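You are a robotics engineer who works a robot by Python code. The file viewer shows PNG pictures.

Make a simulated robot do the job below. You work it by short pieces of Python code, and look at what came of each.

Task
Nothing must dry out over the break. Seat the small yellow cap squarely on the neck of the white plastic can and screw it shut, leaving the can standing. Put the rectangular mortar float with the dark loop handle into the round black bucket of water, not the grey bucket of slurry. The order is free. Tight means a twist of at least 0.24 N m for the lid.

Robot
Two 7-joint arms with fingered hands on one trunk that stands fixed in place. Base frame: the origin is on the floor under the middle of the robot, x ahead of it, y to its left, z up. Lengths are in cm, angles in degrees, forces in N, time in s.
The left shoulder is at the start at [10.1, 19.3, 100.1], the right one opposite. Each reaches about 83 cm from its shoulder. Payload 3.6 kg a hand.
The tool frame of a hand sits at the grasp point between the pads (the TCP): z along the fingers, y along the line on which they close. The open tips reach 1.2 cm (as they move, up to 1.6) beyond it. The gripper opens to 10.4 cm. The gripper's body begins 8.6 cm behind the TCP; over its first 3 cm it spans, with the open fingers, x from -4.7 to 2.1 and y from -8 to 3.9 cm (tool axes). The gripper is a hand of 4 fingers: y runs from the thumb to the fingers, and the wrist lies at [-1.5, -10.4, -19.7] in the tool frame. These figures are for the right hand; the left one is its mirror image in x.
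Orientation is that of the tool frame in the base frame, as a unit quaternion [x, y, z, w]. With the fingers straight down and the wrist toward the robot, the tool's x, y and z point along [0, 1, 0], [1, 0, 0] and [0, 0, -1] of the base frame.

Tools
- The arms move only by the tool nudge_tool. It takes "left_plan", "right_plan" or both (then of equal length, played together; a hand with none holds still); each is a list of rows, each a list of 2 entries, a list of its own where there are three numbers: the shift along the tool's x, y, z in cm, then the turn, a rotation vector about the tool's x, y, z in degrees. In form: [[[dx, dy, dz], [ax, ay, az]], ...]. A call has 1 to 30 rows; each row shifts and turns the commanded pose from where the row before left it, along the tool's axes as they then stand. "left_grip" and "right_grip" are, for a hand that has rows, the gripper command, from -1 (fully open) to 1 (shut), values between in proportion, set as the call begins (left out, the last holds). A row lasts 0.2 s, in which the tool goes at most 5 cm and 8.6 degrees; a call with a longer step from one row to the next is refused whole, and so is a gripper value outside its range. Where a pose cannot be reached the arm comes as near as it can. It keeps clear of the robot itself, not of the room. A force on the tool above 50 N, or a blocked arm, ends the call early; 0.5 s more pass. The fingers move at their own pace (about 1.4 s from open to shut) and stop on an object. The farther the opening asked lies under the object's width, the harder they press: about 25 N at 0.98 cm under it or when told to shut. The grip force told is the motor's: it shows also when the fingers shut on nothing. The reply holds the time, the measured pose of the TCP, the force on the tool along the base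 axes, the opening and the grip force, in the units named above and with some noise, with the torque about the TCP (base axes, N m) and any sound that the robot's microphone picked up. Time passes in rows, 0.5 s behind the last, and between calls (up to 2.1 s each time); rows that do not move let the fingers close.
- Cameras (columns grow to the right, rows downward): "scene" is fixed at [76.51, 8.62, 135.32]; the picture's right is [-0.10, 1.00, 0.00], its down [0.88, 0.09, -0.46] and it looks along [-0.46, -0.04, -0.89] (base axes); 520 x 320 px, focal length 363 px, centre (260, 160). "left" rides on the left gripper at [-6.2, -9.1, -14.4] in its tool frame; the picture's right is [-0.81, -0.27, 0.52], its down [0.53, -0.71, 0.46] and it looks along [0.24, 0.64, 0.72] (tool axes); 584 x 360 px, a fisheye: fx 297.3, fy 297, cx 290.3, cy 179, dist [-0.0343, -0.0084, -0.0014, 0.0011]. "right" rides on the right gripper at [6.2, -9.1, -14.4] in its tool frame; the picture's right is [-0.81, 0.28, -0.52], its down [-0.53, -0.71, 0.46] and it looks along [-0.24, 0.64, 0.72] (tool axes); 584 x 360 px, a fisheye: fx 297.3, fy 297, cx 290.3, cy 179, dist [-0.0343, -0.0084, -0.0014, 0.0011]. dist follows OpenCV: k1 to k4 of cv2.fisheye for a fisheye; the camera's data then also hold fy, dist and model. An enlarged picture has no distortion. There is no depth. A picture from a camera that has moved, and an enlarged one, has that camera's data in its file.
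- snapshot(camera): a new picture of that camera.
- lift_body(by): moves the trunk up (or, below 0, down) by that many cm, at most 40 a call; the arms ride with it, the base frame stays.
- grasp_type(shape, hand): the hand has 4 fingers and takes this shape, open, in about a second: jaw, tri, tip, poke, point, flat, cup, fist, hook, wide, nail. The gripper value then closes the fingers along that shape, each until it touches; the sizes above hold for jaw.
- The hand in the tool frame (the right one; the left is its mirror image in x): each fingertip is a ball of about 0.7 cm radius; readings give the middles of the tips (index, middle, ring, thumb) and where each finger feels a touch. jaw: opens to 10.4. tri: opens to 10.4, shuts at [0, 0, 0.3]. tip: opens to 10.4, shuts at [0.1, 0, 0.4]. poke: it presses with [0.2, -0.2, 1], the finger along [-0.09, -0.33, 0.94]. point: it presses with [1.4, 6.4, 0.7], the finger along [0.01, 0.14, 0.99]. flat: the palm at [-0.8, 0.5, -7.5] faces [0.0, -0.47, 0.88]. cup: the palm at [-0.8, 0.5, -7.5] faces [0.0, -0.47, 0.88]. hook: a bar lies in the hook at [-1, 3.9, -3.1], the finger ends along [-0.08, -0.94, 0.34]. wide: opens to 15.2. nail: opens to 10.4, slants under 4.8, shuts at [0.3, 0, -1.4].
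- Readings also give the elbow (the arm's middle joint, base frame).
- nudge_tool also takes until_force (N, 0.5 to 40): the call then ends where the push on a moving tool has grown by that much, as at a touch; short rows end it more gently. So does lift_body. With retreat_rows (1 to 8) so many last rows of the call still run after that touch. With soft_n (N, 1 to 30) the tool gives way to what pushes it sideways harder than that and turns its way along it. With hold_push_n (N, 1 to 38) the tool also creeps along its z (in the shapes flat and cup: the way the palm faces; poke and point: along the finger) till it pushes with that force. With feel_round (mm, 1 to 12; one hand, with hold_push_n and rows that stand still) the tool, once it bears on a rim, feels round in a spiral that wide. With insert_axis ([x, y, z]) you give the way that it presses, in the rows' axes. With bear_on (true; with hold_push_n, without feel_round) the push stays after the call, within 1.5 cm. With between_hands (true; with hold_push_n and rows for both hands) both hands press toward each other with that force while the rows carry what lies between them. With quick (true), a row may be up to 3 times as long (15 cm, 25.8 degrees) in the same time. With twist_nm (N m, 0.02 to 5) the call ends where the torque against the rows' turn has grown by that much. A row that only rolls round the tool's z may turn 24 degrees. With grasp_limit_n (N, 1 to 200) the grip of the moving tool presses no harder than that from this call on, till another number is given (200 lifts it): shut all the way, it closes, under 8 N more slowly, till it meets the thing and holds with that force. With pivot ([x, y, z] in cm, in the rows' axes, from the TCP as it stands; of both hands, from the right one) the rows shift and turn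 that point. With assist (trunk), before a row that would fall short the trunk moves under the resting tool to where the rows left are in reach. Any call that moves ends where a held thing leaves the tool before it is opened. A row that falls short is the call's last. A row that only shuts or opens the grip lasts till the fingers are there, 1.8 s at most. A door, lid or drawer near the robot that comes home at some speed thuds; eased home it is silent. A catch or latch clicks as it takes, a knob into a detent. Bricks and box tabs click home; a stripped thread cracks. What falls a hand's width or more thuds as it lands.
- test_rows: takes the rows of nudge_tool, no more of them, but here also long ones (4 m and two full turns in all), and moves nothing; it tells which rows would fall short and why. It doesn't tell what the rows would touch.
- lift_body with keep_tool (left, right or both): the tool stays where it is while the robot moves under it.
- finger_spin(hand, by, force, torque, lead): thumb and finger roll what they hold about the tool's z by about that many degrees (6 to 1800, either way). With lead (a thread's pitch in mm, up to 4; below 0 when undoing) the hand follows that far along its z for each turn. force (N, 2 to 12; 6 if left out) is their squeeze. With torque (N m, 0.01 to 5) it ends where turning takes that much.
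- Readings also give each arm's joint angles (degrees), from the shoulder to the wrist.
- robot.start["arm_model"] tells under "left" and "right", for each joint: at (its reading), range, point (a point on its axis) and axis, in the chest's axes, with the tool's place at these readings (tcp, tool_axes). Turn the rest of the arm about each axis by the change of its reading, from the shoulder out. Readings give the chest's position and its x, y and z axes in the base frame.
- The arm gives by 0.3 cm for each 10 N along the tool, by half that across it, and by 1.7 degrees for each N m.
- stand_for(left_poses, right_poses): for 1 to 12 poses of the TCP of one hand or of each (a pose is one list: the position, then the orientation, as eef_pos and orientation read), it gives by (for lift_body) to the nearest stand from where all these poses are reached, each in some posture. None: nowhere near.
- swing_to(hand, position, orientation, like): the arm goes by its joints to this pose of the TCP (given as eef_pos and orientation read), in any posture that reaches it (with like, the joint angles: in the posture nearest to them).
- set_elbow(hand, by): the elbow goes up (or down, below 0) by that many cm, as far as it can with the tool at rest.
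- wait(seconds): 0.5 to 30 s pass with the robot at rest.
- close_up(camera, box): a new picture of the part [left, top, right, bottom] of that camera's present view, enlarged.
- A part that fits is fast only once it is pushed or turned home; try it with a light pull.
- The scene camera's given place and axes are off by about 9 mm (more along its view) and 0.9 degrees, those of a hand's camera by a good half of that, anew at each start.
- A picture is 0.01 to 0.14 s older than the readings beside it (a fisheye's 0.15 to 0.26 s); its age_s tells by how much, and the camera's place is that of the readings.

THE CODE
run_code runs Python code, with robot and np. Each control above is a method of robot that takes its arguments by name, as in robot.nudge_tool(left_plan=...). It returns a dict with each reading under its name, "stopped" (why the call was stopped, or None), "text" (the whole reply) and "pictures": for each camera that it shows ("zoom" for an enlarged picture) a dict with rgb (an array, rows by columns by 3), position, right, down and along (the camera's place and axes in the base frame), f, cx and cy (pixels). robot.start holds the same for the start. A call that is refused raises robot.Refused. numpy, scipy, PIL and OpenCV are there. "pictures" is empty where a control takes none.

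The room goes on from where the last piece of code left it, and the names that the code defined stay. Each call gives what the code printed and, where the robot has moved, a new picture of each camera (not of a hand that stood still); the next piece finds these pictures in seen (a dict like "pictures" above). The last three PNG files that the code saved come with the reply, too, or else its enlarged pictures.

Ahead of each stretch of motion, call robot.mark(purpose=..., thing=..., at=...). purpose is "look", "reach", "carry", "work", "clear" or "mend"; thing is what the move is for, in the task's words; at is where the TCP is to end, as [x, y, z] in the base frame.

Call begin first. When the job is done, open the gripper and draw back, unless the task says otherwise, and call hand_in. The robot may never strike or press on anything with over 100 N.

Request:
begin()

```text
The code runs in /workdir/runs/start0.
t: 0.0
left_eef_pos: [28.64, -4.65, 56.15]
left_orientation: [0.708, 0.706, 0.0, 0.0]
left_contact_force: [0.7, 0.1, -0.2]
left_torque: [-0.01, 0.01, 0.02]
left_opening: 10.38
left_finger_force: 0.0
left_shape: jaw
left_fingertips: [[-0.66, 5.8, 0.25], [1.14, 5.9, 0.41], [2.82, 6.0, 0.05], [0.06, -5.97, 0.24]]
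left_joint angles: [16.5, 3.6, -55.2, 122.7, -43.4, -81.4, 47.1]
left_elbow: [0.4, 18.95, 69.88]
right_eef_pos: [30.65, -36.92, 46.92]
right_orientation: [0.707, 0.708, 0.0, 0.0]
right_contact_force: [-1.6, 0.7, 0.7]
right_torque: [-0.03, 0.0, 0.01]
right_opening: 10.35
right_finger_force: 0.1
right_shape: jaw
right_fingertips: [[0.66, 5.78, 0.35], [-1.11, 5.76, 0.47], [-2.83, 5.83, -0.01], [-0.04, -5.94, 0.22]]
right_joint angles: [-7.9, 43.0, 5.6, 108.4, 24.7, -26.0, 19.7]
right_elbow: [-4.17, -40.7, 82.24]
trunk travel left (down, up): [-22.8, 30.8]
chest position: [8.66, 0.06, 101.28]
chest axes: [[0.7893, 0.0, -0.6141], [0.0, 1.0, 0.0], [0.6141, 0.0, 0.7893]]
at 0 s; pictures: scene, right, left
```

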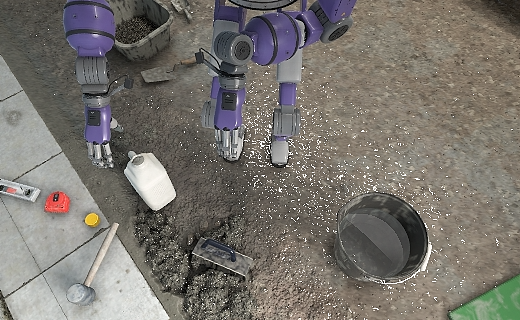

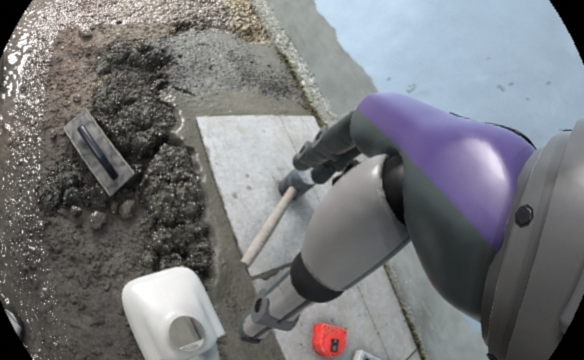

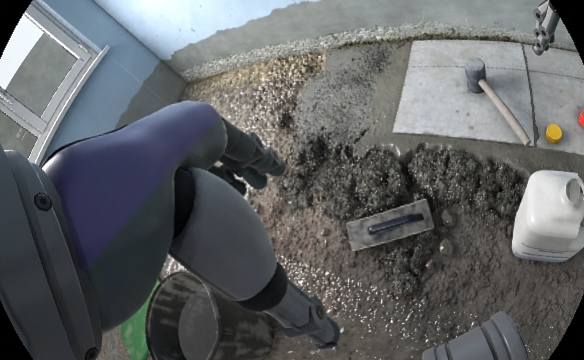

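```python
import numpy as np, cv2
from PIL import Image
print(robot.start.keys())
for k,v in robot.start['pictures'].items():
    print(k,{a:(b if a!='rgb' else b.shape) for a,b in v.items()})
print(robot.start['arm_model'])
r=robot.close_up(camera='scene',box=[60,130,200,250]); z1=r['pictures']['zoom']
r=robot.close_up(camera='scene',box=[170,210,280,300]); z2=r['pictures']['zoom']
r=robot.close_up(camera='scene',box=[310,175,460,300]); z3=r['pictures']['zoom']
print({a:(b if a!='rgb' else b.shape) for a,b in z1.items()})
```

```text
dict_keys(['stopped', 'text', 't', 'left_eef_pos', 'left_orientation', 'left_contact_force', 'left_torque', 'left_opening', 'left_finger_force', 'left_shape', 'left_fingertips', 'left_joint angles', 'left_elbow', 'right_eef_pos', 'right_orientation', 'right_contact_force', 'right_torque', 'right_opening', 'right_finger_force', 'right_shape', 'right_fingertips', 'right_joint angles', 'right_elbow', 'trunk travel left (down, up)', 'chest position', 'chest axes', 'pictures', 'arm_model'])
scene {'position': array([ 76.51,   8.62, 135.32]), 'right': array([-0.0966,  0.9953,  0.    ]), 'down': array([ 0.8821,  0.0856, -0.4632]), 'along': array([-0.461 , -0.0447, -0.8862]), 'f': 362.7, 'cx': 260.0, 'cy': 160.0, 'age_s': 0.068, 'rgb': (320, 520, 3)}
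right {'position': array([ 21.48, -30.7 ,  61.2 ]), 'right': array([ 0.2746, -0.8102,  0.5178]), 'down': array([-0.7139, -0.5325, -0.4548]), 'along': array([ 0.6442, -0.2447, -0.7246]), 'f': 297.3, 'cx': 290.3, 'cy': 179.0, 'fy': 297.0, 'dist': array([-0.0343, -0.0084, -0.0014,  0.0011]), 'model': 'fisheye', 'age_s': 0.254, 'rgb': (360, 584, 3)}
left {'position': array([ 19.65, -10.9 ,  70.62]), 'right': array([-0.2765, -0.8099, -0.5174]), 'down': array([-0.7136,  0.5336, -0.4539]), 'along': array([ 0.6437,  0.2438, -0.7254]), 'f': 297.3, 'cx': 290.3, 'cy': 179.0, 'fy': 297.0, 'dist': array([-0.0343, -0.0084, -0.0014,  0.0011]), 'model': 'fisheye', 'age_s': 0.187, 'rgb': (360, 584, 3)}
{'left': {'at': [16.55, 3.64, -55.22, 122.66, -43.42, -81.41, 47.05], 'range': [[-66.0, 170.0], [-23.0, 147.0], [-147.0, 147.0], [2.0, 144.0], [-164.0, 164.0], [-115.0, 115.0], [-172.0, 172.0]], 'point': [[2.0, 12.46, 0.0], [2.0, 19.26, 0.0], [4.66, 19.86, -8.95], [12.51, 18.85, -29.52], [17.03, 11.04, -26.06], [23.29, -3.14, -14.09], [28.6, -3.15, -15.53]], 'axis': [[0.0, -1.0, 0.0], [0.9586, 0.0, 0.2848], [-0.2843, -0.0635, 0.9566], [-0.7771, -0.5692, -0.2687], [-0.3194, 0.7244, -0.611], [-0.1916, -0.6808, -0.707], [-0.9654, 0.0007, 0.2609]], 'slides': [False, False, False, False, False, False, False], 'tcp': [43.64, -4.66, -23.25], 'tool_axes': [[0.0009, 1.0, 0.0006], [0.7893, -0.001, 0.614], [0.614, -0.0001, -0.7893]]}, 'right': {'at': [-7.86, 42.97, 5.61, 108.44, 24.72, -25.95, 19.73], 'range': [[-66.0, 170.0], [-23.0, 147.0], [-147.0, 147.0], [2.0, 144.0], [-164.0, 164.0], [-115.0, 115.0], [-172.0, 172.0]], 'point': [[2.0, -12.46, 0.0], [2.0, -19.26, 0.0], [1.06, -25.64, -6.78], [1.78, -40.74, -22.82], [11.41, -41.33, -23.39], [30.52, -38.43, -20.2], [35.83, -38.43, -21.63]], 'axis':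 [[0.0, -1.0, 0.0], [-0.9906, 0.0, 0.1367], [-0.1, -0.6816, -0.7248], [-0.0042, -0.7282, 0.6854], [0.9755, 0.1477, 0.1629], [0.0882, -0.9413, 0.3258], [0.9653, 0.0, -0.2611]], 'slides': [False, False, False, False, False, False, False], 'tcp': [50.87, -36.93, -29.36], 'tool_axes': [[0.0, 1.0, 0.0001], [0.7895, -0.0001, 0.6138], [0.6138, 0.0001, -0.7895]]}}
{'position': array([ 76.51,   8.62, 135.32]), 'right': array([-0.0966,  0.9953,  0.    ]), 'down': array([ 0.8821,  0.0856, -0.4632]), 'along': array([-0.461 , -0.0447, -0.8862]), 'f': 967.3, 'cx': 606.7, 'cy': 80.0, 'age_s': 0.068, 'rgb': (320, 520, 3)}
at 0 s; pictures: 002_zoom.png, 003_zoom.png, 004_zoom.png
```

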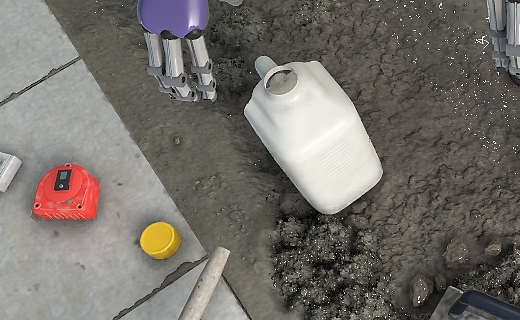

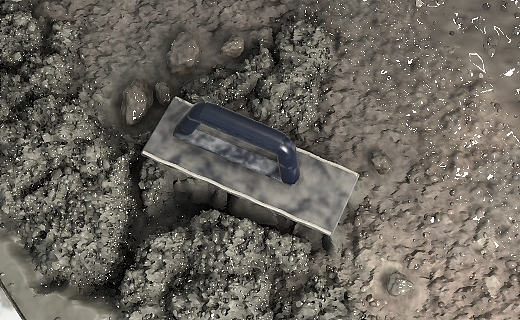

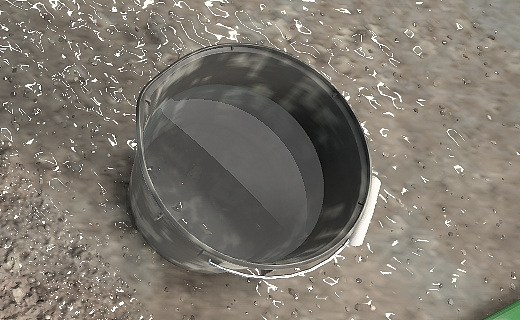

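```python
r=robot.close_up(camera='scene',box=[80,0,240,100]); 
r=robot.close_up(camera='left',box=[100,240,330,360]); 
r=robot.close_up(camera='left',box=[380,260,584,360]); 
```

```text
at 0 s; pictures: 005_zoom.png, 006_zoom.png, 007_zoom.png
```

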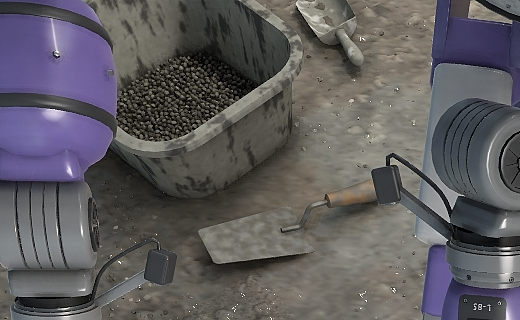

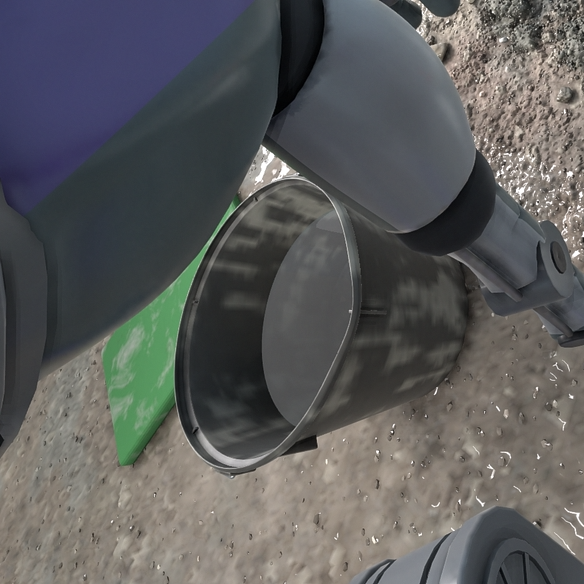

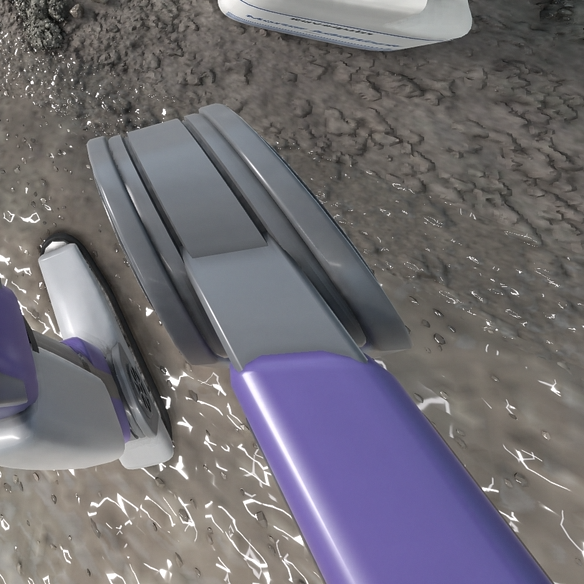

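```python
r=robot.close_up(camera='right',box=[110,255,250,360]); zr_can=r['pictures']['zoom']
r=robot.close_up(camera='left',box=[470,100,584,280]); zl_can=r['pictures']['zoom']
r=robot.close_up(camera='scene',box=[110,135,190,215]); zs_can=r['pictures']['zoom']
for z in (zr_can,zl_can,zs_can): print({a:(b if a!='rgb' else b.shape) for a,b in z.items()})
```

```text
{'position': array([ 21.48, -30.7 ,  61.2 ]), 'right': array([ 0.2746, -0.8102,  0.5178]), 'down': array([-0.7139, -0.5325, -0.4548]), 'along': array([ 0.6442, -0.2447, -0.7246]), 'f': 801.6, 'cx': 695.8, 'cy': -163.8, 'age_s': 0.254, 'rgb': (584, 584, 3)}
{'position': array([ 19.65, -10.9 ,  70.62]), 'right': array([-0.2765, -0.8099, -0.5174]), 'down': array([-0.7136,  0.5336, -0.4539]), 'along': array([ 0.6437,  0.2438, -0.7254]), 'f': 496.3, 'cx': -349.5, 'cy': 251.4, 'age_s': 0.187, 'rgb': (584, 584, 3)}
{'position': array([ 76.51,   8.62, 135.32]), 'right': array([-0.0966,  0.9953,  0.    ]), 'down': array([ 0.8821,  0.0856, -0.4632]), 'along': array([-0.461 , -0.0447, -0.8862]), 'f': 1451.0, 'cx': 700.0, 'cy': 100.0, 'age_s': 0.068, 'rgb': (320, 520, 3)}
at 0 s; pictures: 008_zoom.png, 009_zoom.png, 010_zoom.png
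```

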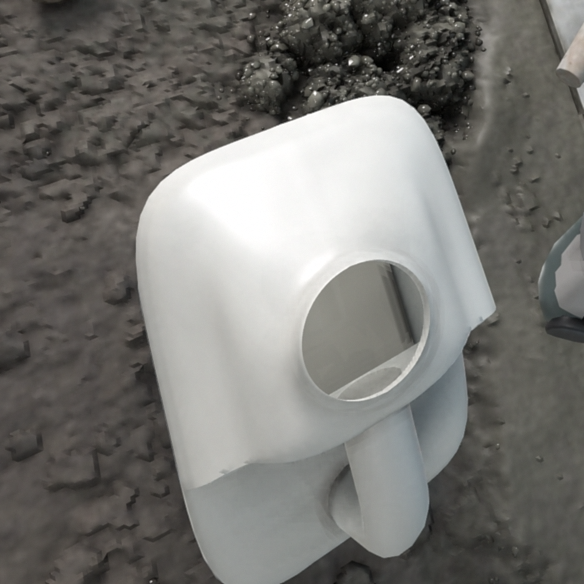

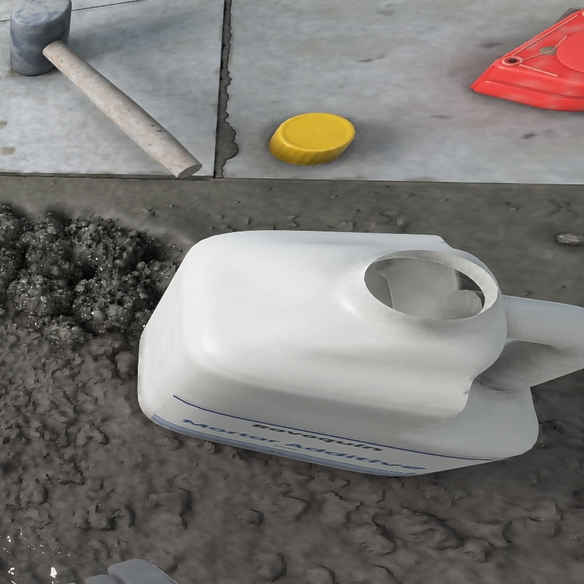

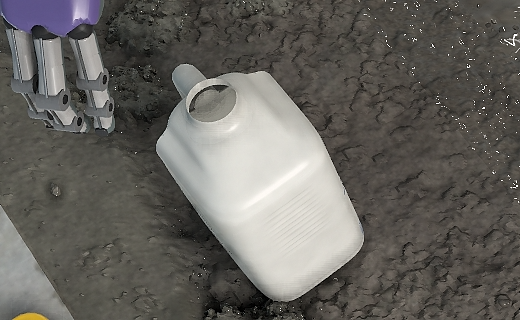

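```python
from scipy.spatial.transform import Rotation as Rot
from scipy.optimize import least_squares
np.set_printoptions(precision=2,suppress=True)
def ray(p,u,v):
    if p.get('model')=='fisheye':
        K=np.array([[p['f'],0,p['cx']],[0,p['fy'],p['cy']],[0,0,1.]])
        x,y=(u-p['cx'])/p['f'],(v-p['cy'])/p['fy']
        td=np.hypot(x,y); k=p['dist']; t=td
        for _ in range(20):
            t=td/(1+k[0]*t**2+k[1]*t**4+k[2]*t**6+k[3]*t**8)
        s=np.sin(t)/max(td,1e-9)
        d=np.array([x*s,y*s,np.cos(t)])
    else:
        d=np.array([(u-p['cx'])/p['f'],(v-p['cy'])/p['f'],1.])
    d=d[0]*p['right']+d[1]*p['down']+d[2]*p['along']
    return np.array(p['position'],float),d/np.linalg.norm(d)
def proj(p,X):
    X=np.asarray(X,float)-p['position']
    x,y,z=X@p['right'],X@p['down'],X@p['along']
    if p.get('model')=='fisheye':
        r=np.hypot(x,y); t=np.arctan2(r,z); k=p['dist']
        td=t*(1+k[0]*t**2+k[1]*t**4+k[2]*t**6+k[3]*t**8)
        return np.stack([p['cx']+p['f']*td*x/r,p['cy']+p['fy']*td*y/r],-1)
    return np.stack([p['cx']+p['f']*x/z,p['cy']+p['f']*y/z],-1)
def onz(p,u,v,z):
    o,d=ray(p,u,v); return o+d*(z-o[2])/d[2]
def tri(*obs):
    A=np.zeros((3,3));b=np.zeros(3);rs=[]
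    for p,u,v in obs:
        o,d=ray(p,u,v);M=np.eye(3)-np.outer(d,d);A+=M;b+=M@o;rs.append((o,M))
    X=np.linalg.solve(A,b)
    return X,[round(float(np.linalg.norm(M@(X-o))),2) for o,M in rs]
def save(rgb,name,s=2):
    im=Image.fromarray(np.asarray(rgb).astype(np.uint8)); im=im.resize((int(im.width*s),int(im.height*s)),Image.LANCZOS); im.save(name)
P0=robot.start['pictures']
print('neck',tri((zr_can,366,330),(zl_can,431,285),(zs_can,211,101)))
print('neck rl',tri((zr_can,366,330),(zl_can,431,285)))
print('neck rs',tri((zr_can,366,330),(zs_can,211,101)))
print('cap',tri((z1,157,237),(zl_can,317,131)))
save(P0['scene']['rgb'],'a.png',2.5);save(P0['left']['rgb'],'b.png',2.2);save(P0['right']['rgb'],'c.png',2.2)
```

```text
neck (array([ 24.16, -37.67,  27.54]), [0.38, 0.44, 0.3])
neck rl (array([ 23.86, -36.93,  29.5 ]), [0.0, 0.0])
neck rs (array([ 24.14, -37.64,  26.92]), [0.21, 0.21])
cap (array([ 40.59, -56.38,   9.1 ]), [0.19, 0.19])
at 0 s; pictures: a.png, b.png, c.png
```

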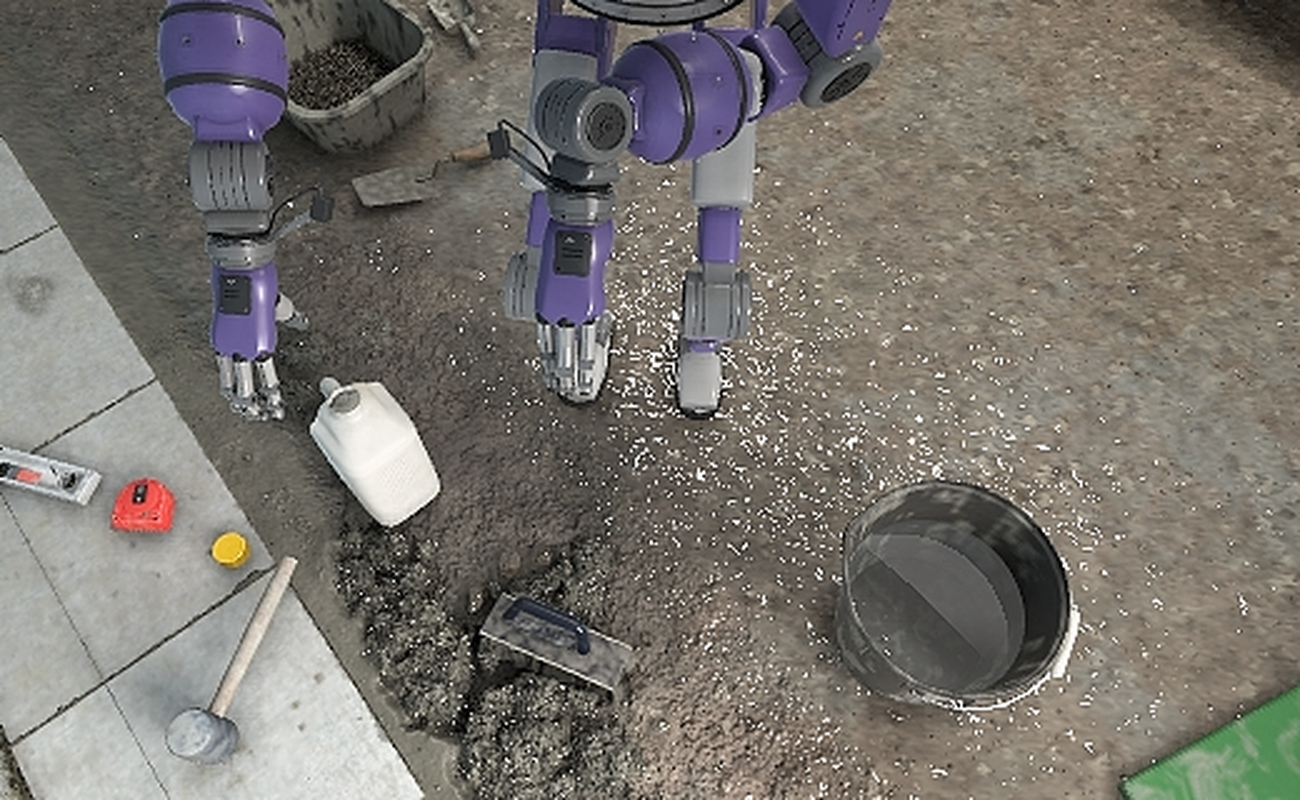

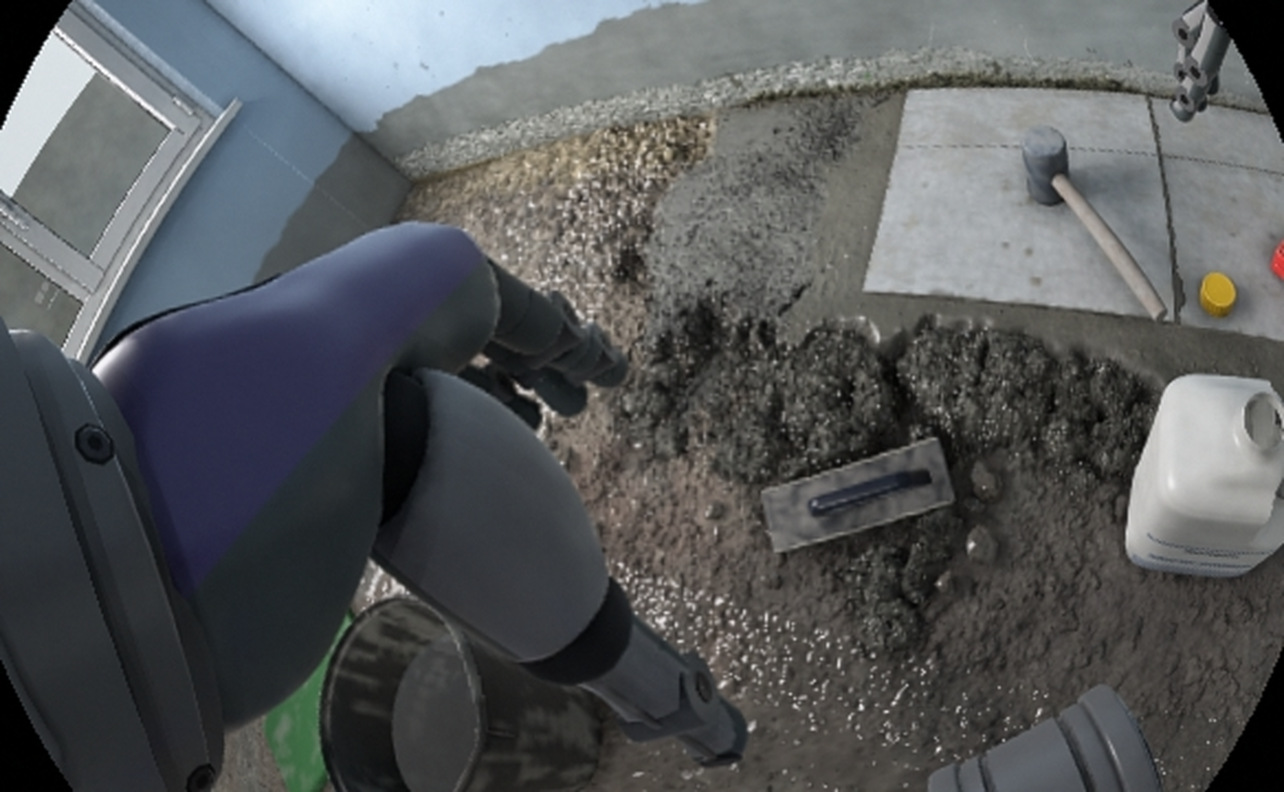

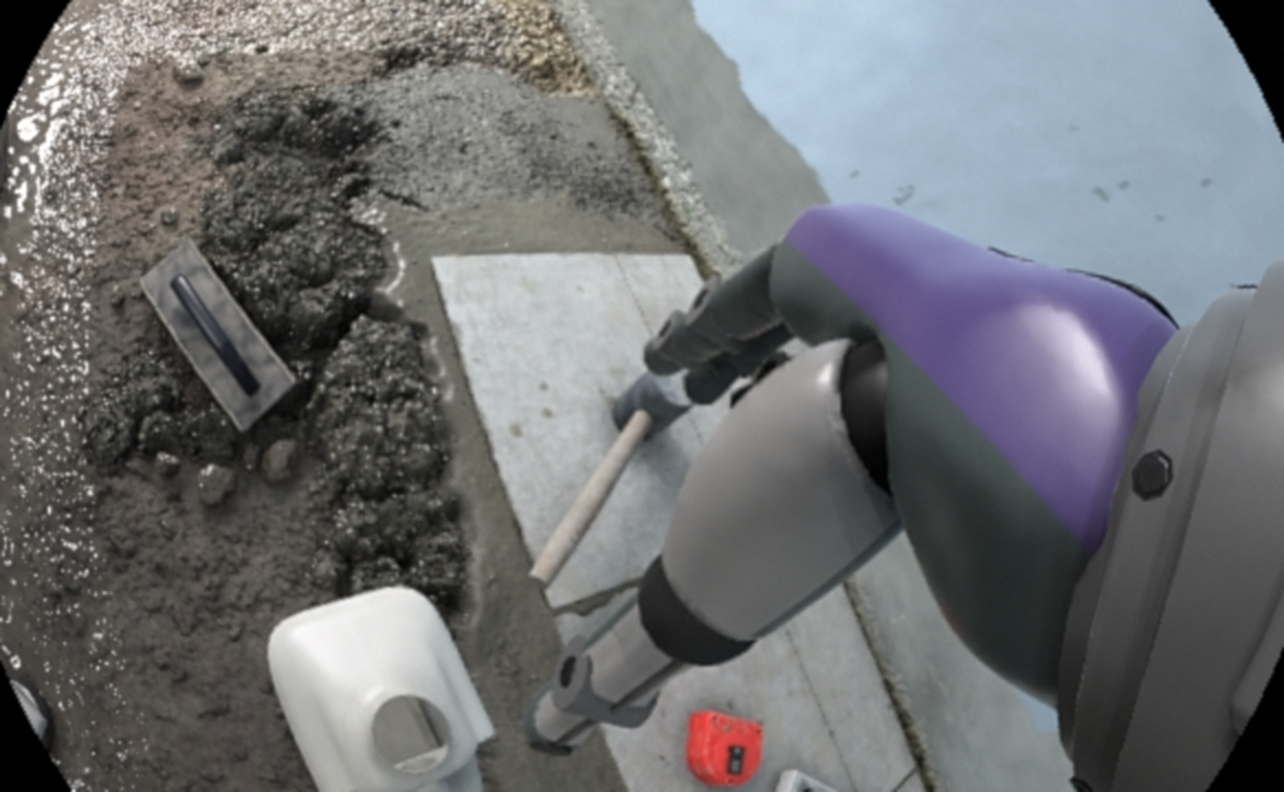

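```python
zs_fl=robot.close_up(camera='scene',box=[182,228,266,286])['pictures']['zoom']
zl_fl=robot.close_up(camera='left',box=[335,175,445,275])['pictures']['zoom']
zr_fl=robot.close_up(camera='right',box=[50,100,150,205])['pictures']['zoom']
```

```text
at 0 s; pictures: 011_zoom.png, 012_zoom.png, 013_zoom.png
```

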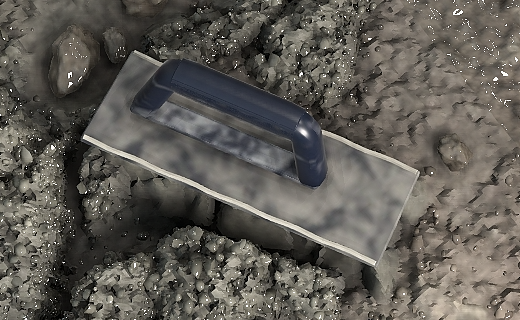

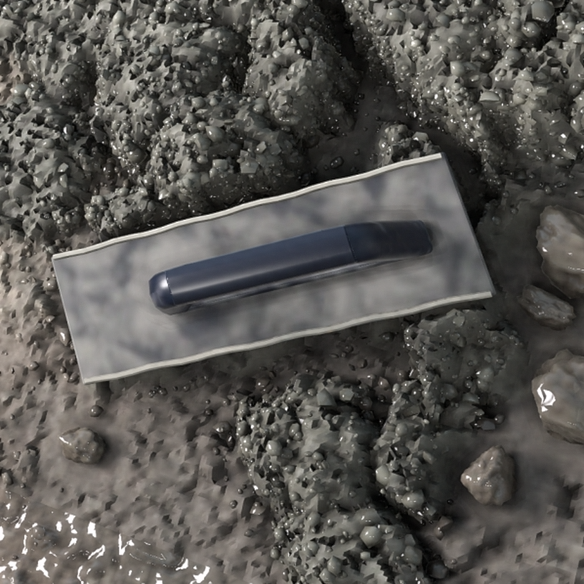

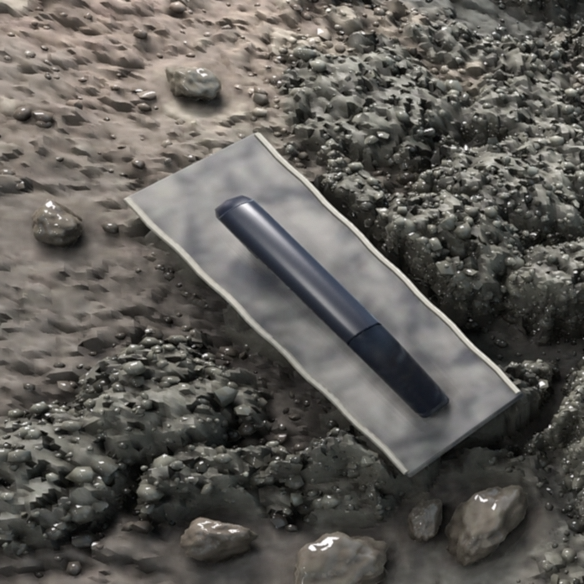

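```python
C={'A':[(zs_fl,135,51),(zl_fl,492,295),(zr_fl,408,474)],
'B':[(zs_fl,419,172),(zl_fl,84,382),(zr_fl,126,199)],
'C':[(zs_fl,375,264),(zl_fl,53,256),(zr_fl,257,133)],
'D':[(zs_fl,84,138),(zl_fl,442,155),(zr_fl,519,392)]}
for k,v in C.items(): print(k,tri(*v))
zs_cap=robot.close_up(camera='scene',box=[40,185,130,240])['pictures']['zoom']
zl_cap=robot.close_up(camera='left',box=[515,105,584,160])['pictures']['zoom']
zr_cap=robot.close_up(camera='right',box=[230,245,360,360])['pictures']['zoom']
```

```text
A (array([ 42.  , -16.26,   4.25]), [0.24, 0.32, 0.39])
B (array([47.99,  3.47,  4.21]), [0.34, 0.3, 0.46])
C (array([54.34,  1.49,  6.35]), [0.38, 0.27, 0.5])
D (array([ 48.43, -18.12,   6.29]), [0.27, 0.36, 0.47])
at 0 s; pictures: 014_zoom.png, 015_zoom.png, 016_zoom.png
```

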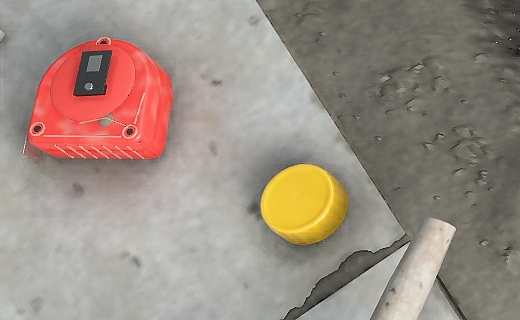

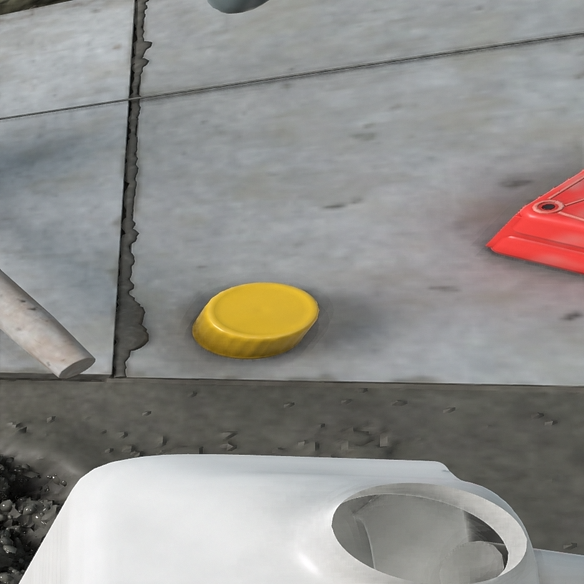

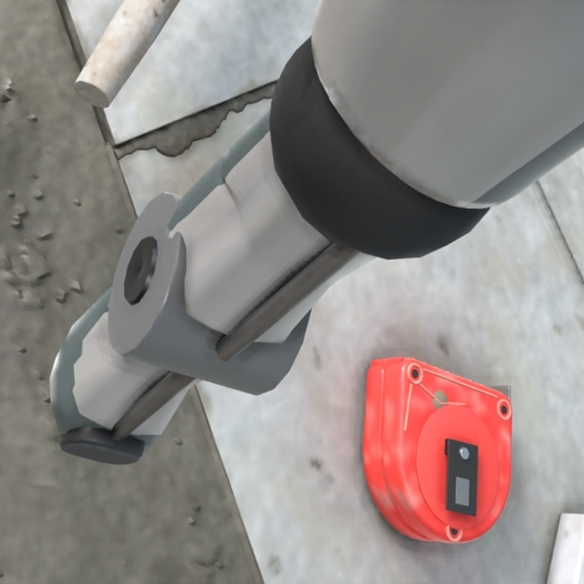

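```python
zs_b=robot.close_up(camera='scene',box=[325,185,440,290])['pictures']['zoom']
zl_b=robot.close_up(camera='left',box=[135,255,290,360])['pictures']['zoom']
save(zs_b['rgb'],'a.png',2.5); save(zl_b['rgb'],'b.png',2)
```

```text
at 0 s; pictures: a.png, b.png
```

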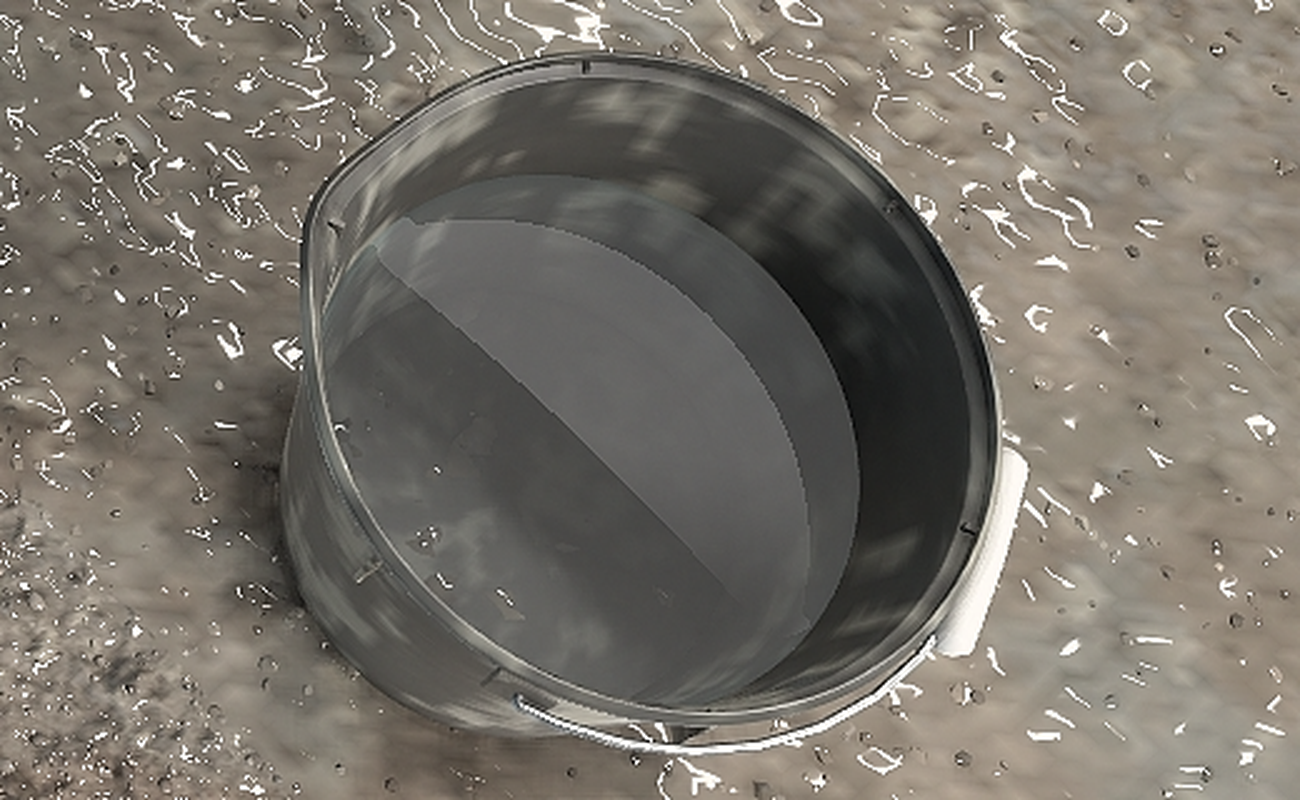

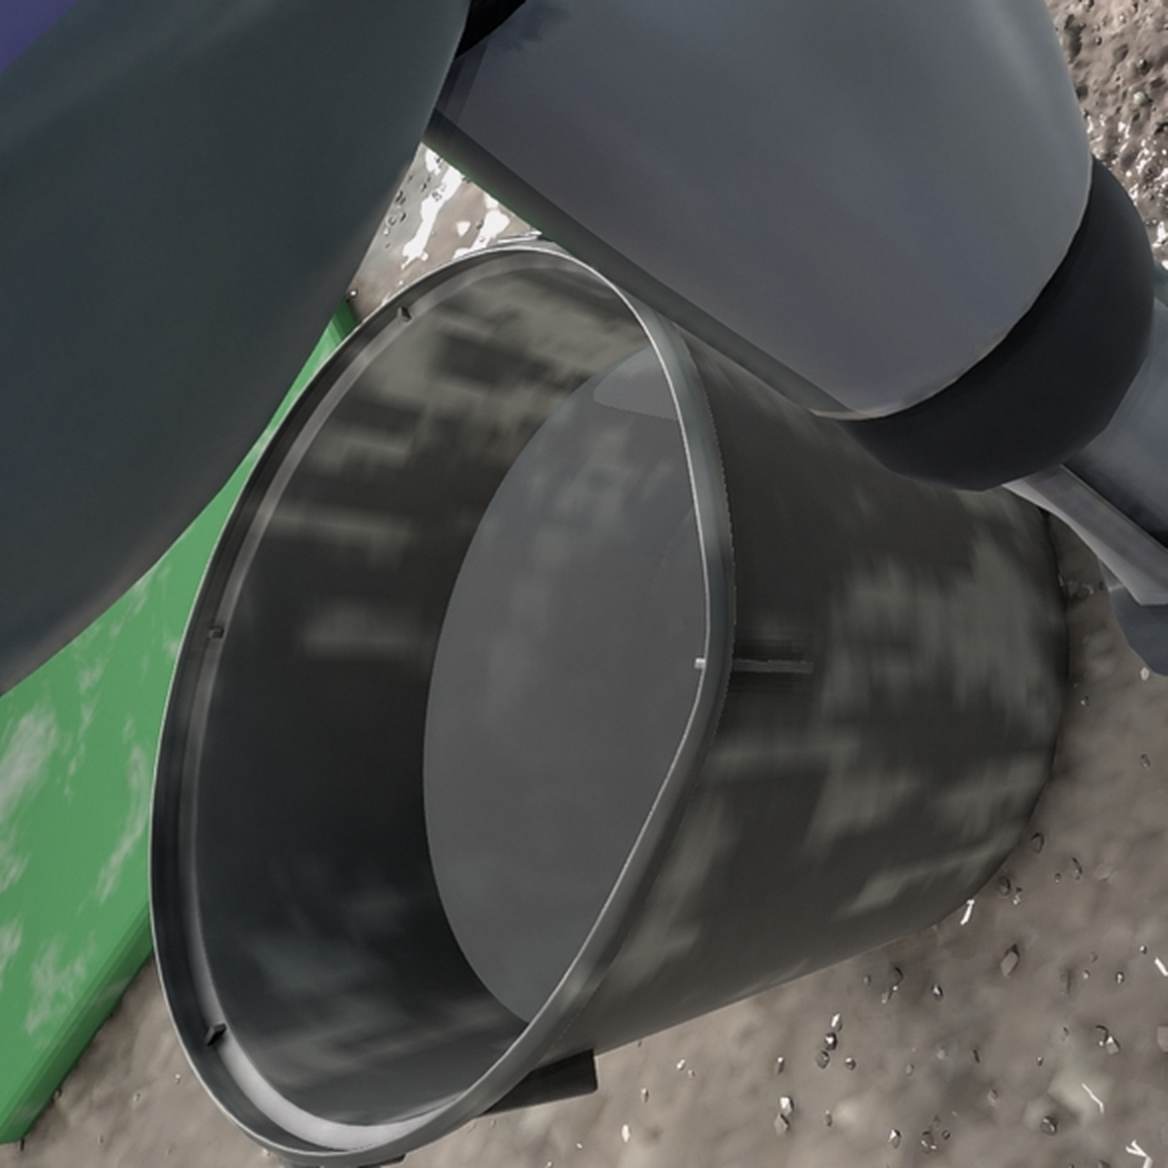

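```python
def camname(p):
    if np.linalg.norm(p['position']-P0['scene']['position'])<0.1: return 'scene'
    return p['cam']
for z in (zl_can,zl_fl,zl_cap,zl_b,P0['left']): z['cam']='left'
for z in (zr_can,zr_fl,zr_cap,P0['right']): z['cam']='right'
CAL={k:np.zeros(6) for k in ('scene','left','right')}
def cor(p,cal=None):
    cal=cal or CAL; c=cal[camname(p)]
    R=np.stack([p['right'],p['down'],p['along']],1)
    R2=R@Rot.from_rotvec(np.radians(c[3:])).as_matrix()
    q=dict(p); q['position']=p['position']+R@c[:3]; q['right'],q['down'],q['along']=R2.T
    return q
OBS=dict(C)
OBS['neck']=[(zr_can,366,330),(zl_can,431,285),(zs_can,211,101)]
OBS['cap']=[(zs_cap,296,196),(zl_cap,263,309)]
OBS['t1']=[(zs_cap,130,131),(zr_cap,415,373),(zl_cap,548,207)]
OBS['t2']=[(zs_cap,37,129),(zr_cap,504,408)]
OBS['t3']=[(zs_cap,104,42),(zr_cap,454,533)]
OBS['ham']=[(zl_cap,77,368),(zr_cap,92,94)]
OBS['slab']=[(zs_cap,407,236),(zl_cap,113,377),(zr_cap,117,150)]
OBS['rib1']=[(zs_b,333/2.5,224/2.5),(zl_b,699/2,663/2)]
OBS['rib2']=[(zs_b,889/2.5,208/2.5),(zl_b,213/2,1035/2)]
OBS['rib3']=[(zs_b,966/2.5,529/2.5),(zl_b,214/2,632/2)]
for k,v in OBS.items(): print(k,tri(*v))
def BA(OBS,known={},verbose=True):
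    names=list(OBS); X0=np.array([tri(*OBS[k])[0] for k in names])
    sig={'scene':[.5,.5,.8,.52,.52,.52],'left':[.3,.3,.3,.3,.3,.3],'right':[.3,.3,.3,.3,.3,.3]}
    def res(x):
        cal={k:x[6*i:6*i+6] for i,k in enumerate(('scene','left','right'))}
        r=[cal[k]/np.array(sig[k]) for k in cal]
        X=x[18:].reshape(-1,3)
        def e(p,u,v,Xp):
            o,d=ray(cor(p,cal),u,v); w=Xp-o; L=np.linalg.norm(w)
            return np.cross(d,w)/(0.04+0.0012*L)
        for k,Xp in zip(names,X):
            for p,u,v in OBS[k]: r.append(e(p,u,v,Xp))
        for k,(Xp,ob) in known.items():
            for p,u,v in ob: r.append(e(p,u,v,np.array(Xp))*0.5)
        return np.concatenate(r)
    s=least_squares(res,np.concatenate([np.zeros(18),X0.ravel()]),loss='soft_l1',f_scale=2)
    for i,k in enumerate(('scene','left','right')): CAL[k]=s.x[6*i:6*i+6]
    cov=np.linalg.inv(s.jac.T@s.jac); sd=np.sqrt(np.diag(cov))[18:].reshape(-1,3)
    PT=dict(zip(names,s.x[18:].reshape(-1,3)))
    if verbose:
        print(CAL)
        for k,d in zip(names,sd): print(k,PT[k],d,tri(*[(cor(p),u,v) for p,u,v in OBS[k]])[1])
    return PT
PT=BA(OBS)
def fitcircle(sets,x0,fixz=None):
    def res(x):
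        r=[]
        z=x[2] if fixz is None else fixz
        for p,pts in sets:
            q=cor(p)
            for u,v in pts:
                X=onz(q,u,v,z); r.append(np.hypot(X[0]-x[0],X[1]-x[1])-x[3])
        return r
    s=least_squares(res,x0); return s.x,np.abs(s.fun).max()
rim_s=np.array([(600,55),(760,92),(900,185),(975,310),(1000,430),(965,580),(850,680),(700,712),(560,685),(430,600),(340,470),(460,85)])/2.5
rim_l=np.array([(530,245),(400,295),(270,430),(185,640),(152,850),(180,1030),(260,1135),(350,1155),(470,1095),(590,940),(640,310),(685,430)])/2
print('rim',fitcircle([(zs_b,rim_s),(zl_b,rim_l)],[55,42,25,14]))
w_s=np.array([(550,174),(660,195),(760,265),(830,360),(859,480),(835,595),(770,670),(450,192)])/2.5
w_l=np.array([(640,350),(560,410),(480,530),(435,660),(425,790),(450,920),(520,1015)])/2
print('water',fitcircle([(zs_b,w_s),(zl_b,w_l)],[55,42,15,12]))
b_s=np.array([(283,500),(300,600),(370,680),(470,730)])/2.5
b_l=np.array([(1055,530),(1068,650),(1050,780),(1000,870),(950,920)])/2
print('bottom',fitcircle([(zs_b,b_s),(zl_b,b_l)],[55,42,1,11]))
```

```text
A (array([ 42.  , -16.26,   4.25]), [0.24, 0.32, 0.39])
B (array([47.99,  3.47,  4.21]), [0.34, 0.3, 0.46])
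C (array([54.34,  1.49,  6.35]), [0.38, 0.27, 0.5])
D (array([ 48.43, -18.12,   6.29]), [0.27, 0.36, 0.47])
neck (array([ 24.16, -37.67,  27.54]), [0.38, 0.44, 0.3])
cap (array([ 40.58, -56.37,   9.17]), [0.16, 0.16])
t1 (array([ 37.75, -67.28,  10.3 ]), [0.11, 0.44, 0.37])
t2 (array([ 38.18, -73.33,   9.73]), [0.24, 0.24])
t3 (array([ 31.94, -71.36,   9.59]), [0.19, 0.19])
ham (array([ 40.92, -44.56,  13.94]), [0.14, 0.14])
slab (array([ 41.85, -49.3 ,   7.02]), [0.22, 0.17, 0.39])
rib1 (array([35.92, 30.76, 25.44]), [0.4, 0.4])
rib2 (array([32.66, 54.09, 24.98]), [0.5, 0.5])
rib3 (array([46.03, 55.76, 25.12]), [0.46, 0.46])
{'scene': array([-0.07, -0.28,  0.08,  0.2 ,  0.02, -0.42]), 'left': array([-0.15,  0.12,  0.19,  0.03,  0.03,  0.21]), 'right': array([ 0.21,  0.06, -0.  , -0.03,  0.06, -0.15])}
A [ 41.75 -16.24   4.56] [0.35 0.33 0.7 ] [0.09, 0.01, 0.08]
B [47.66  3.39  4.6 ] [0.39 0.39 0.7 ] [0.08, 0.06, 0.02]
C [53.96  1.44  6.72] [0.42 0.38 0.68] [0.03, 0.05, 0.03]
D [ 48.12 -18.08   6.65] [0.38 0.33 0.67] [0.06, 0.08, 0.03]
neck [ 24.01 -37.62  27.7 ] [0.27 0.34 0.57] [0.06, 0.06, 0.04]
cap [ 40.34 -56.03   9.29] [0.38 0.57 0.81] [0.0, 0.0]
t1 [ 37.6  -67.15  10.41] [0.37 0.67 0.82] [0.01, 0.03, 0.01]
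t2 [ 38.09 -73.01  10.34] [0.39 0.75 0.86] [0.03, 0.03]
t3 [ 31.89 -71.04  10.29] [0.37 0.76 0.92] [0.01, 0.01]
ham [ 41.73 -45.53  11.73] [0.43 0.48 0.9 ] [0.01, 0.01]
slab [ 41.69 -49.2    7.1 ] [0.38 0.47 0.78] [0.14, 0.19, 0.05]
rib1 [35.56 30.45 26.39] [0.35 0.53 0.55] [0.08, 0.08]
rib2 [32.35 53.52 25.96] [0.4  0.75 0.62] [0.02, 0.02]
rib3 [45.57 55.26 25.99] [0.43 0.75 0.62] [0.0, 0.0]
rim (array([40.57, 43.02, 26.96, 13.54]), np.float64(0.31929856287881364))
water (array([40.45, 43.05, 16.38, 11.96]), np.float64(0.2087465937795976))
bottom (array([40.44, 42.99,  0.6 , 10.07]), np.float64(0.31788284672765954))
at 0 s; pictures: none, as the robot has not moved
```

```python
zs_n=robot.close_up(camera='scene',box=[118,145,160,175])['pictures']['zoom']
zl_n=robot.close_up(camera='left',box=[555,170,584,215])['pictures']['zoom']; zl_n['cam']='left'
zr_n=robot.close_up(camera='right',box=[158,305,216,360])['pictures']['zoom']; zr_n['cam']='right'
save(zs_n['rgb'],'a.png',2); save(zl_n['rgb'],'b.png',1.5); save(zr_n['rgb'],'c.png',1.5)
print(tri((cor(zr_can),494,312),(cor(zs_can),157,146),(cor(zl_can),443,238)))
print(tri((cor(zr_can),186,489),(cor(zs_can),268,72),(cor(zl_can),463,412)))
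```

```text
(array([ 26.55, -43.19,  23.04]), [0.1, 0.11, 0.2])
(array([ 18.54, -35.4 ,  23.25]), [0.06, 0.12, 0.13])
at 0 s; pictures: a.png, b.png, c.png
```

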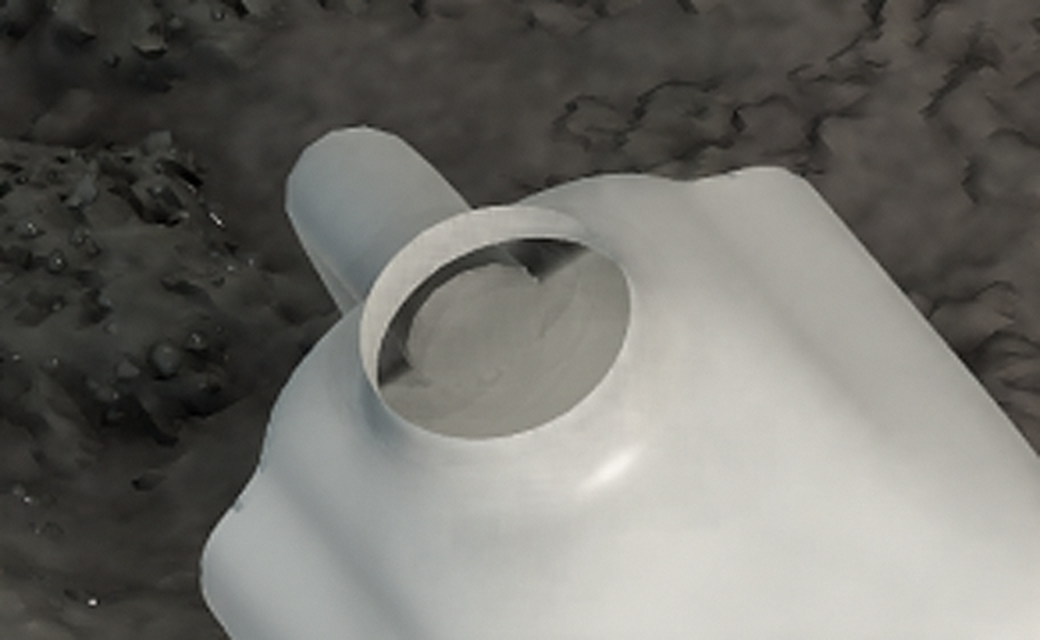

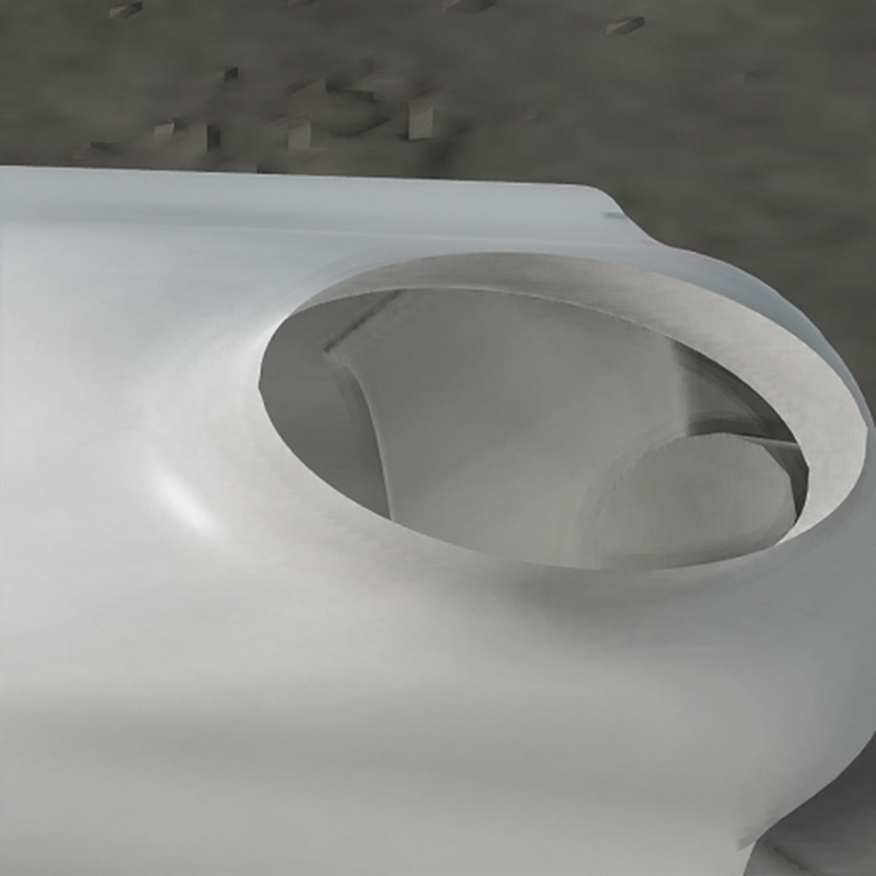

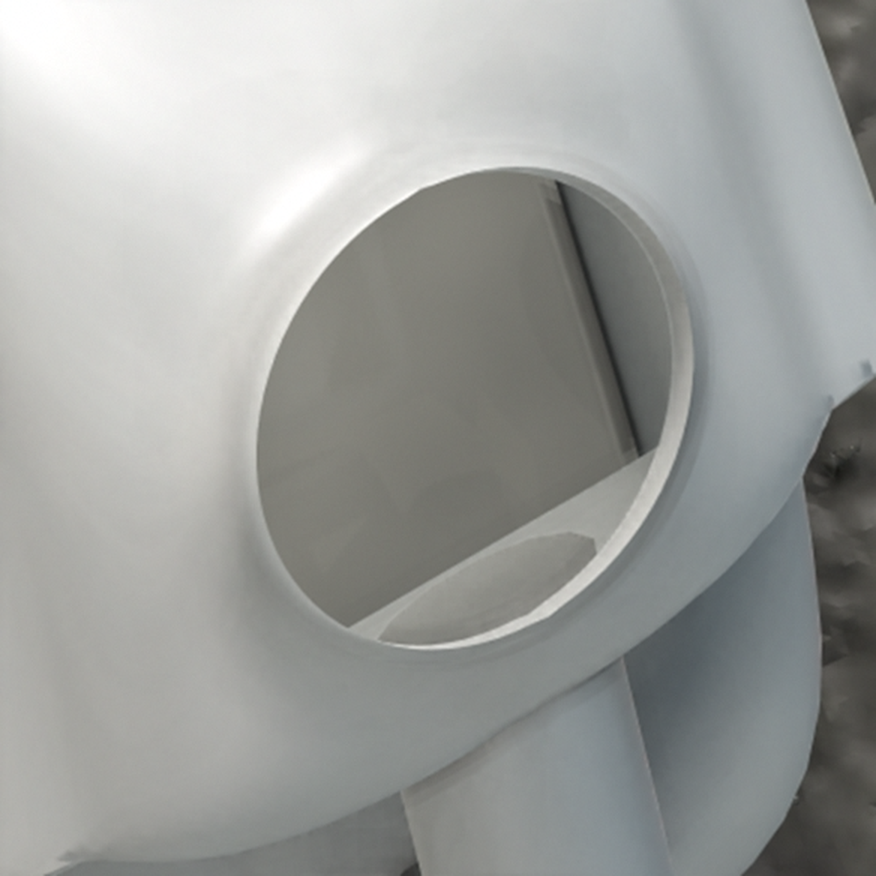

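```python
def fit3(sets,x0,level=False):
    def res(x):
        n=np.array([0,0,1.]) if level else np.array([x[4],x[5],1.]); n/=np.linalg.norm(n); r=[]
        for p,pts in sets:
            q=cor(p)
            for u,v in pts:
                o,d=ray(q,u,v); X=o+d*((x[:3]-o)@n)/(d@n); r.append(np.linalg.norm(X-x[:3])-x[3])
        return r+[x[4]*1e-4,x[5]*1e-4]
    s=least_squares(res,list(x0)+[0,0]); return s.x[:4],np.degrees(s.x[4:]),np.abs(s.fun).max()
n_s=np.array([(520,204),(590,228),(632,300),(600,380),(540,425),(480,439),(410,422),(362,350),(385,268),(450,218)])/2
n_l=np.array([(259,385),(285,318),(380,266),(510,251),(660,270),(790,330),(867,430),(830,515),(740,556),(620,570),(480,552),(340,495)])/1.5
n_r=np.array([(520,167),(620,200),(680,280),(693,370),(665,490),(590,585),(500,638),(420,650),(340,622),(275,545),(257,450),(290,320),(350,240),(430,185)])/1.5
print('neck',fit3([(zs_n,n_s),(zl_n,n_l),(zr_n,n_r)],[24,-37.6,27.7,2]))
print('neck level',fit3([(zs_n,n_s),(zl_n,n_l),(zr_n,n_r)],[24,-37.6,27.7,2],True))
for k,(p,pts) in zip('slr',[(zs_n,n_s),(zl_n,n_l),(zr_n,n_r)]): print(k,fit3([(p,pts)],[24,-37.6,27.7,2]))
zs_c2=robot.close_up(camera='scene',box=[78,208,106,232])['pictures']['zoom']
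zl_c2=robot.close_up(camera='left',box=[540,120,568,148])['pictures']['zoom']; zl_c2['cam']='left'
save(zs_c2['rgb'],'a.png',2); save(zl_c2['rgb'],'b.png',1.5)
```

```text
neck (array([ 24.09, -37.6 ,  27.78,   2.08]), array([-0.46,  2.04]), np.float64(0.041675179928262196))
neck level (array([ 24.09, -37.6 ,  27.77,   2.09]), array([0., 0.]), np.float64(0.056157103170830336))
s (array([ 76.23,   8.53, 135.37,   0.  ]), array([-0.01,  0.02]), np.float64(3.071762805103735e-07))
l (array([ 19.73, -10.67,  70.51,   0.  ]), array([0.02, 0.02]), np.float64(1.1844636875502304e-06))
r (array([ 21.49, -30.9 ,  61.28,   0.  ]), array([-0.,  0.]), np.float64(3.9412454064650704e-08))
at 0 s; pictures: a.png, b.png
```

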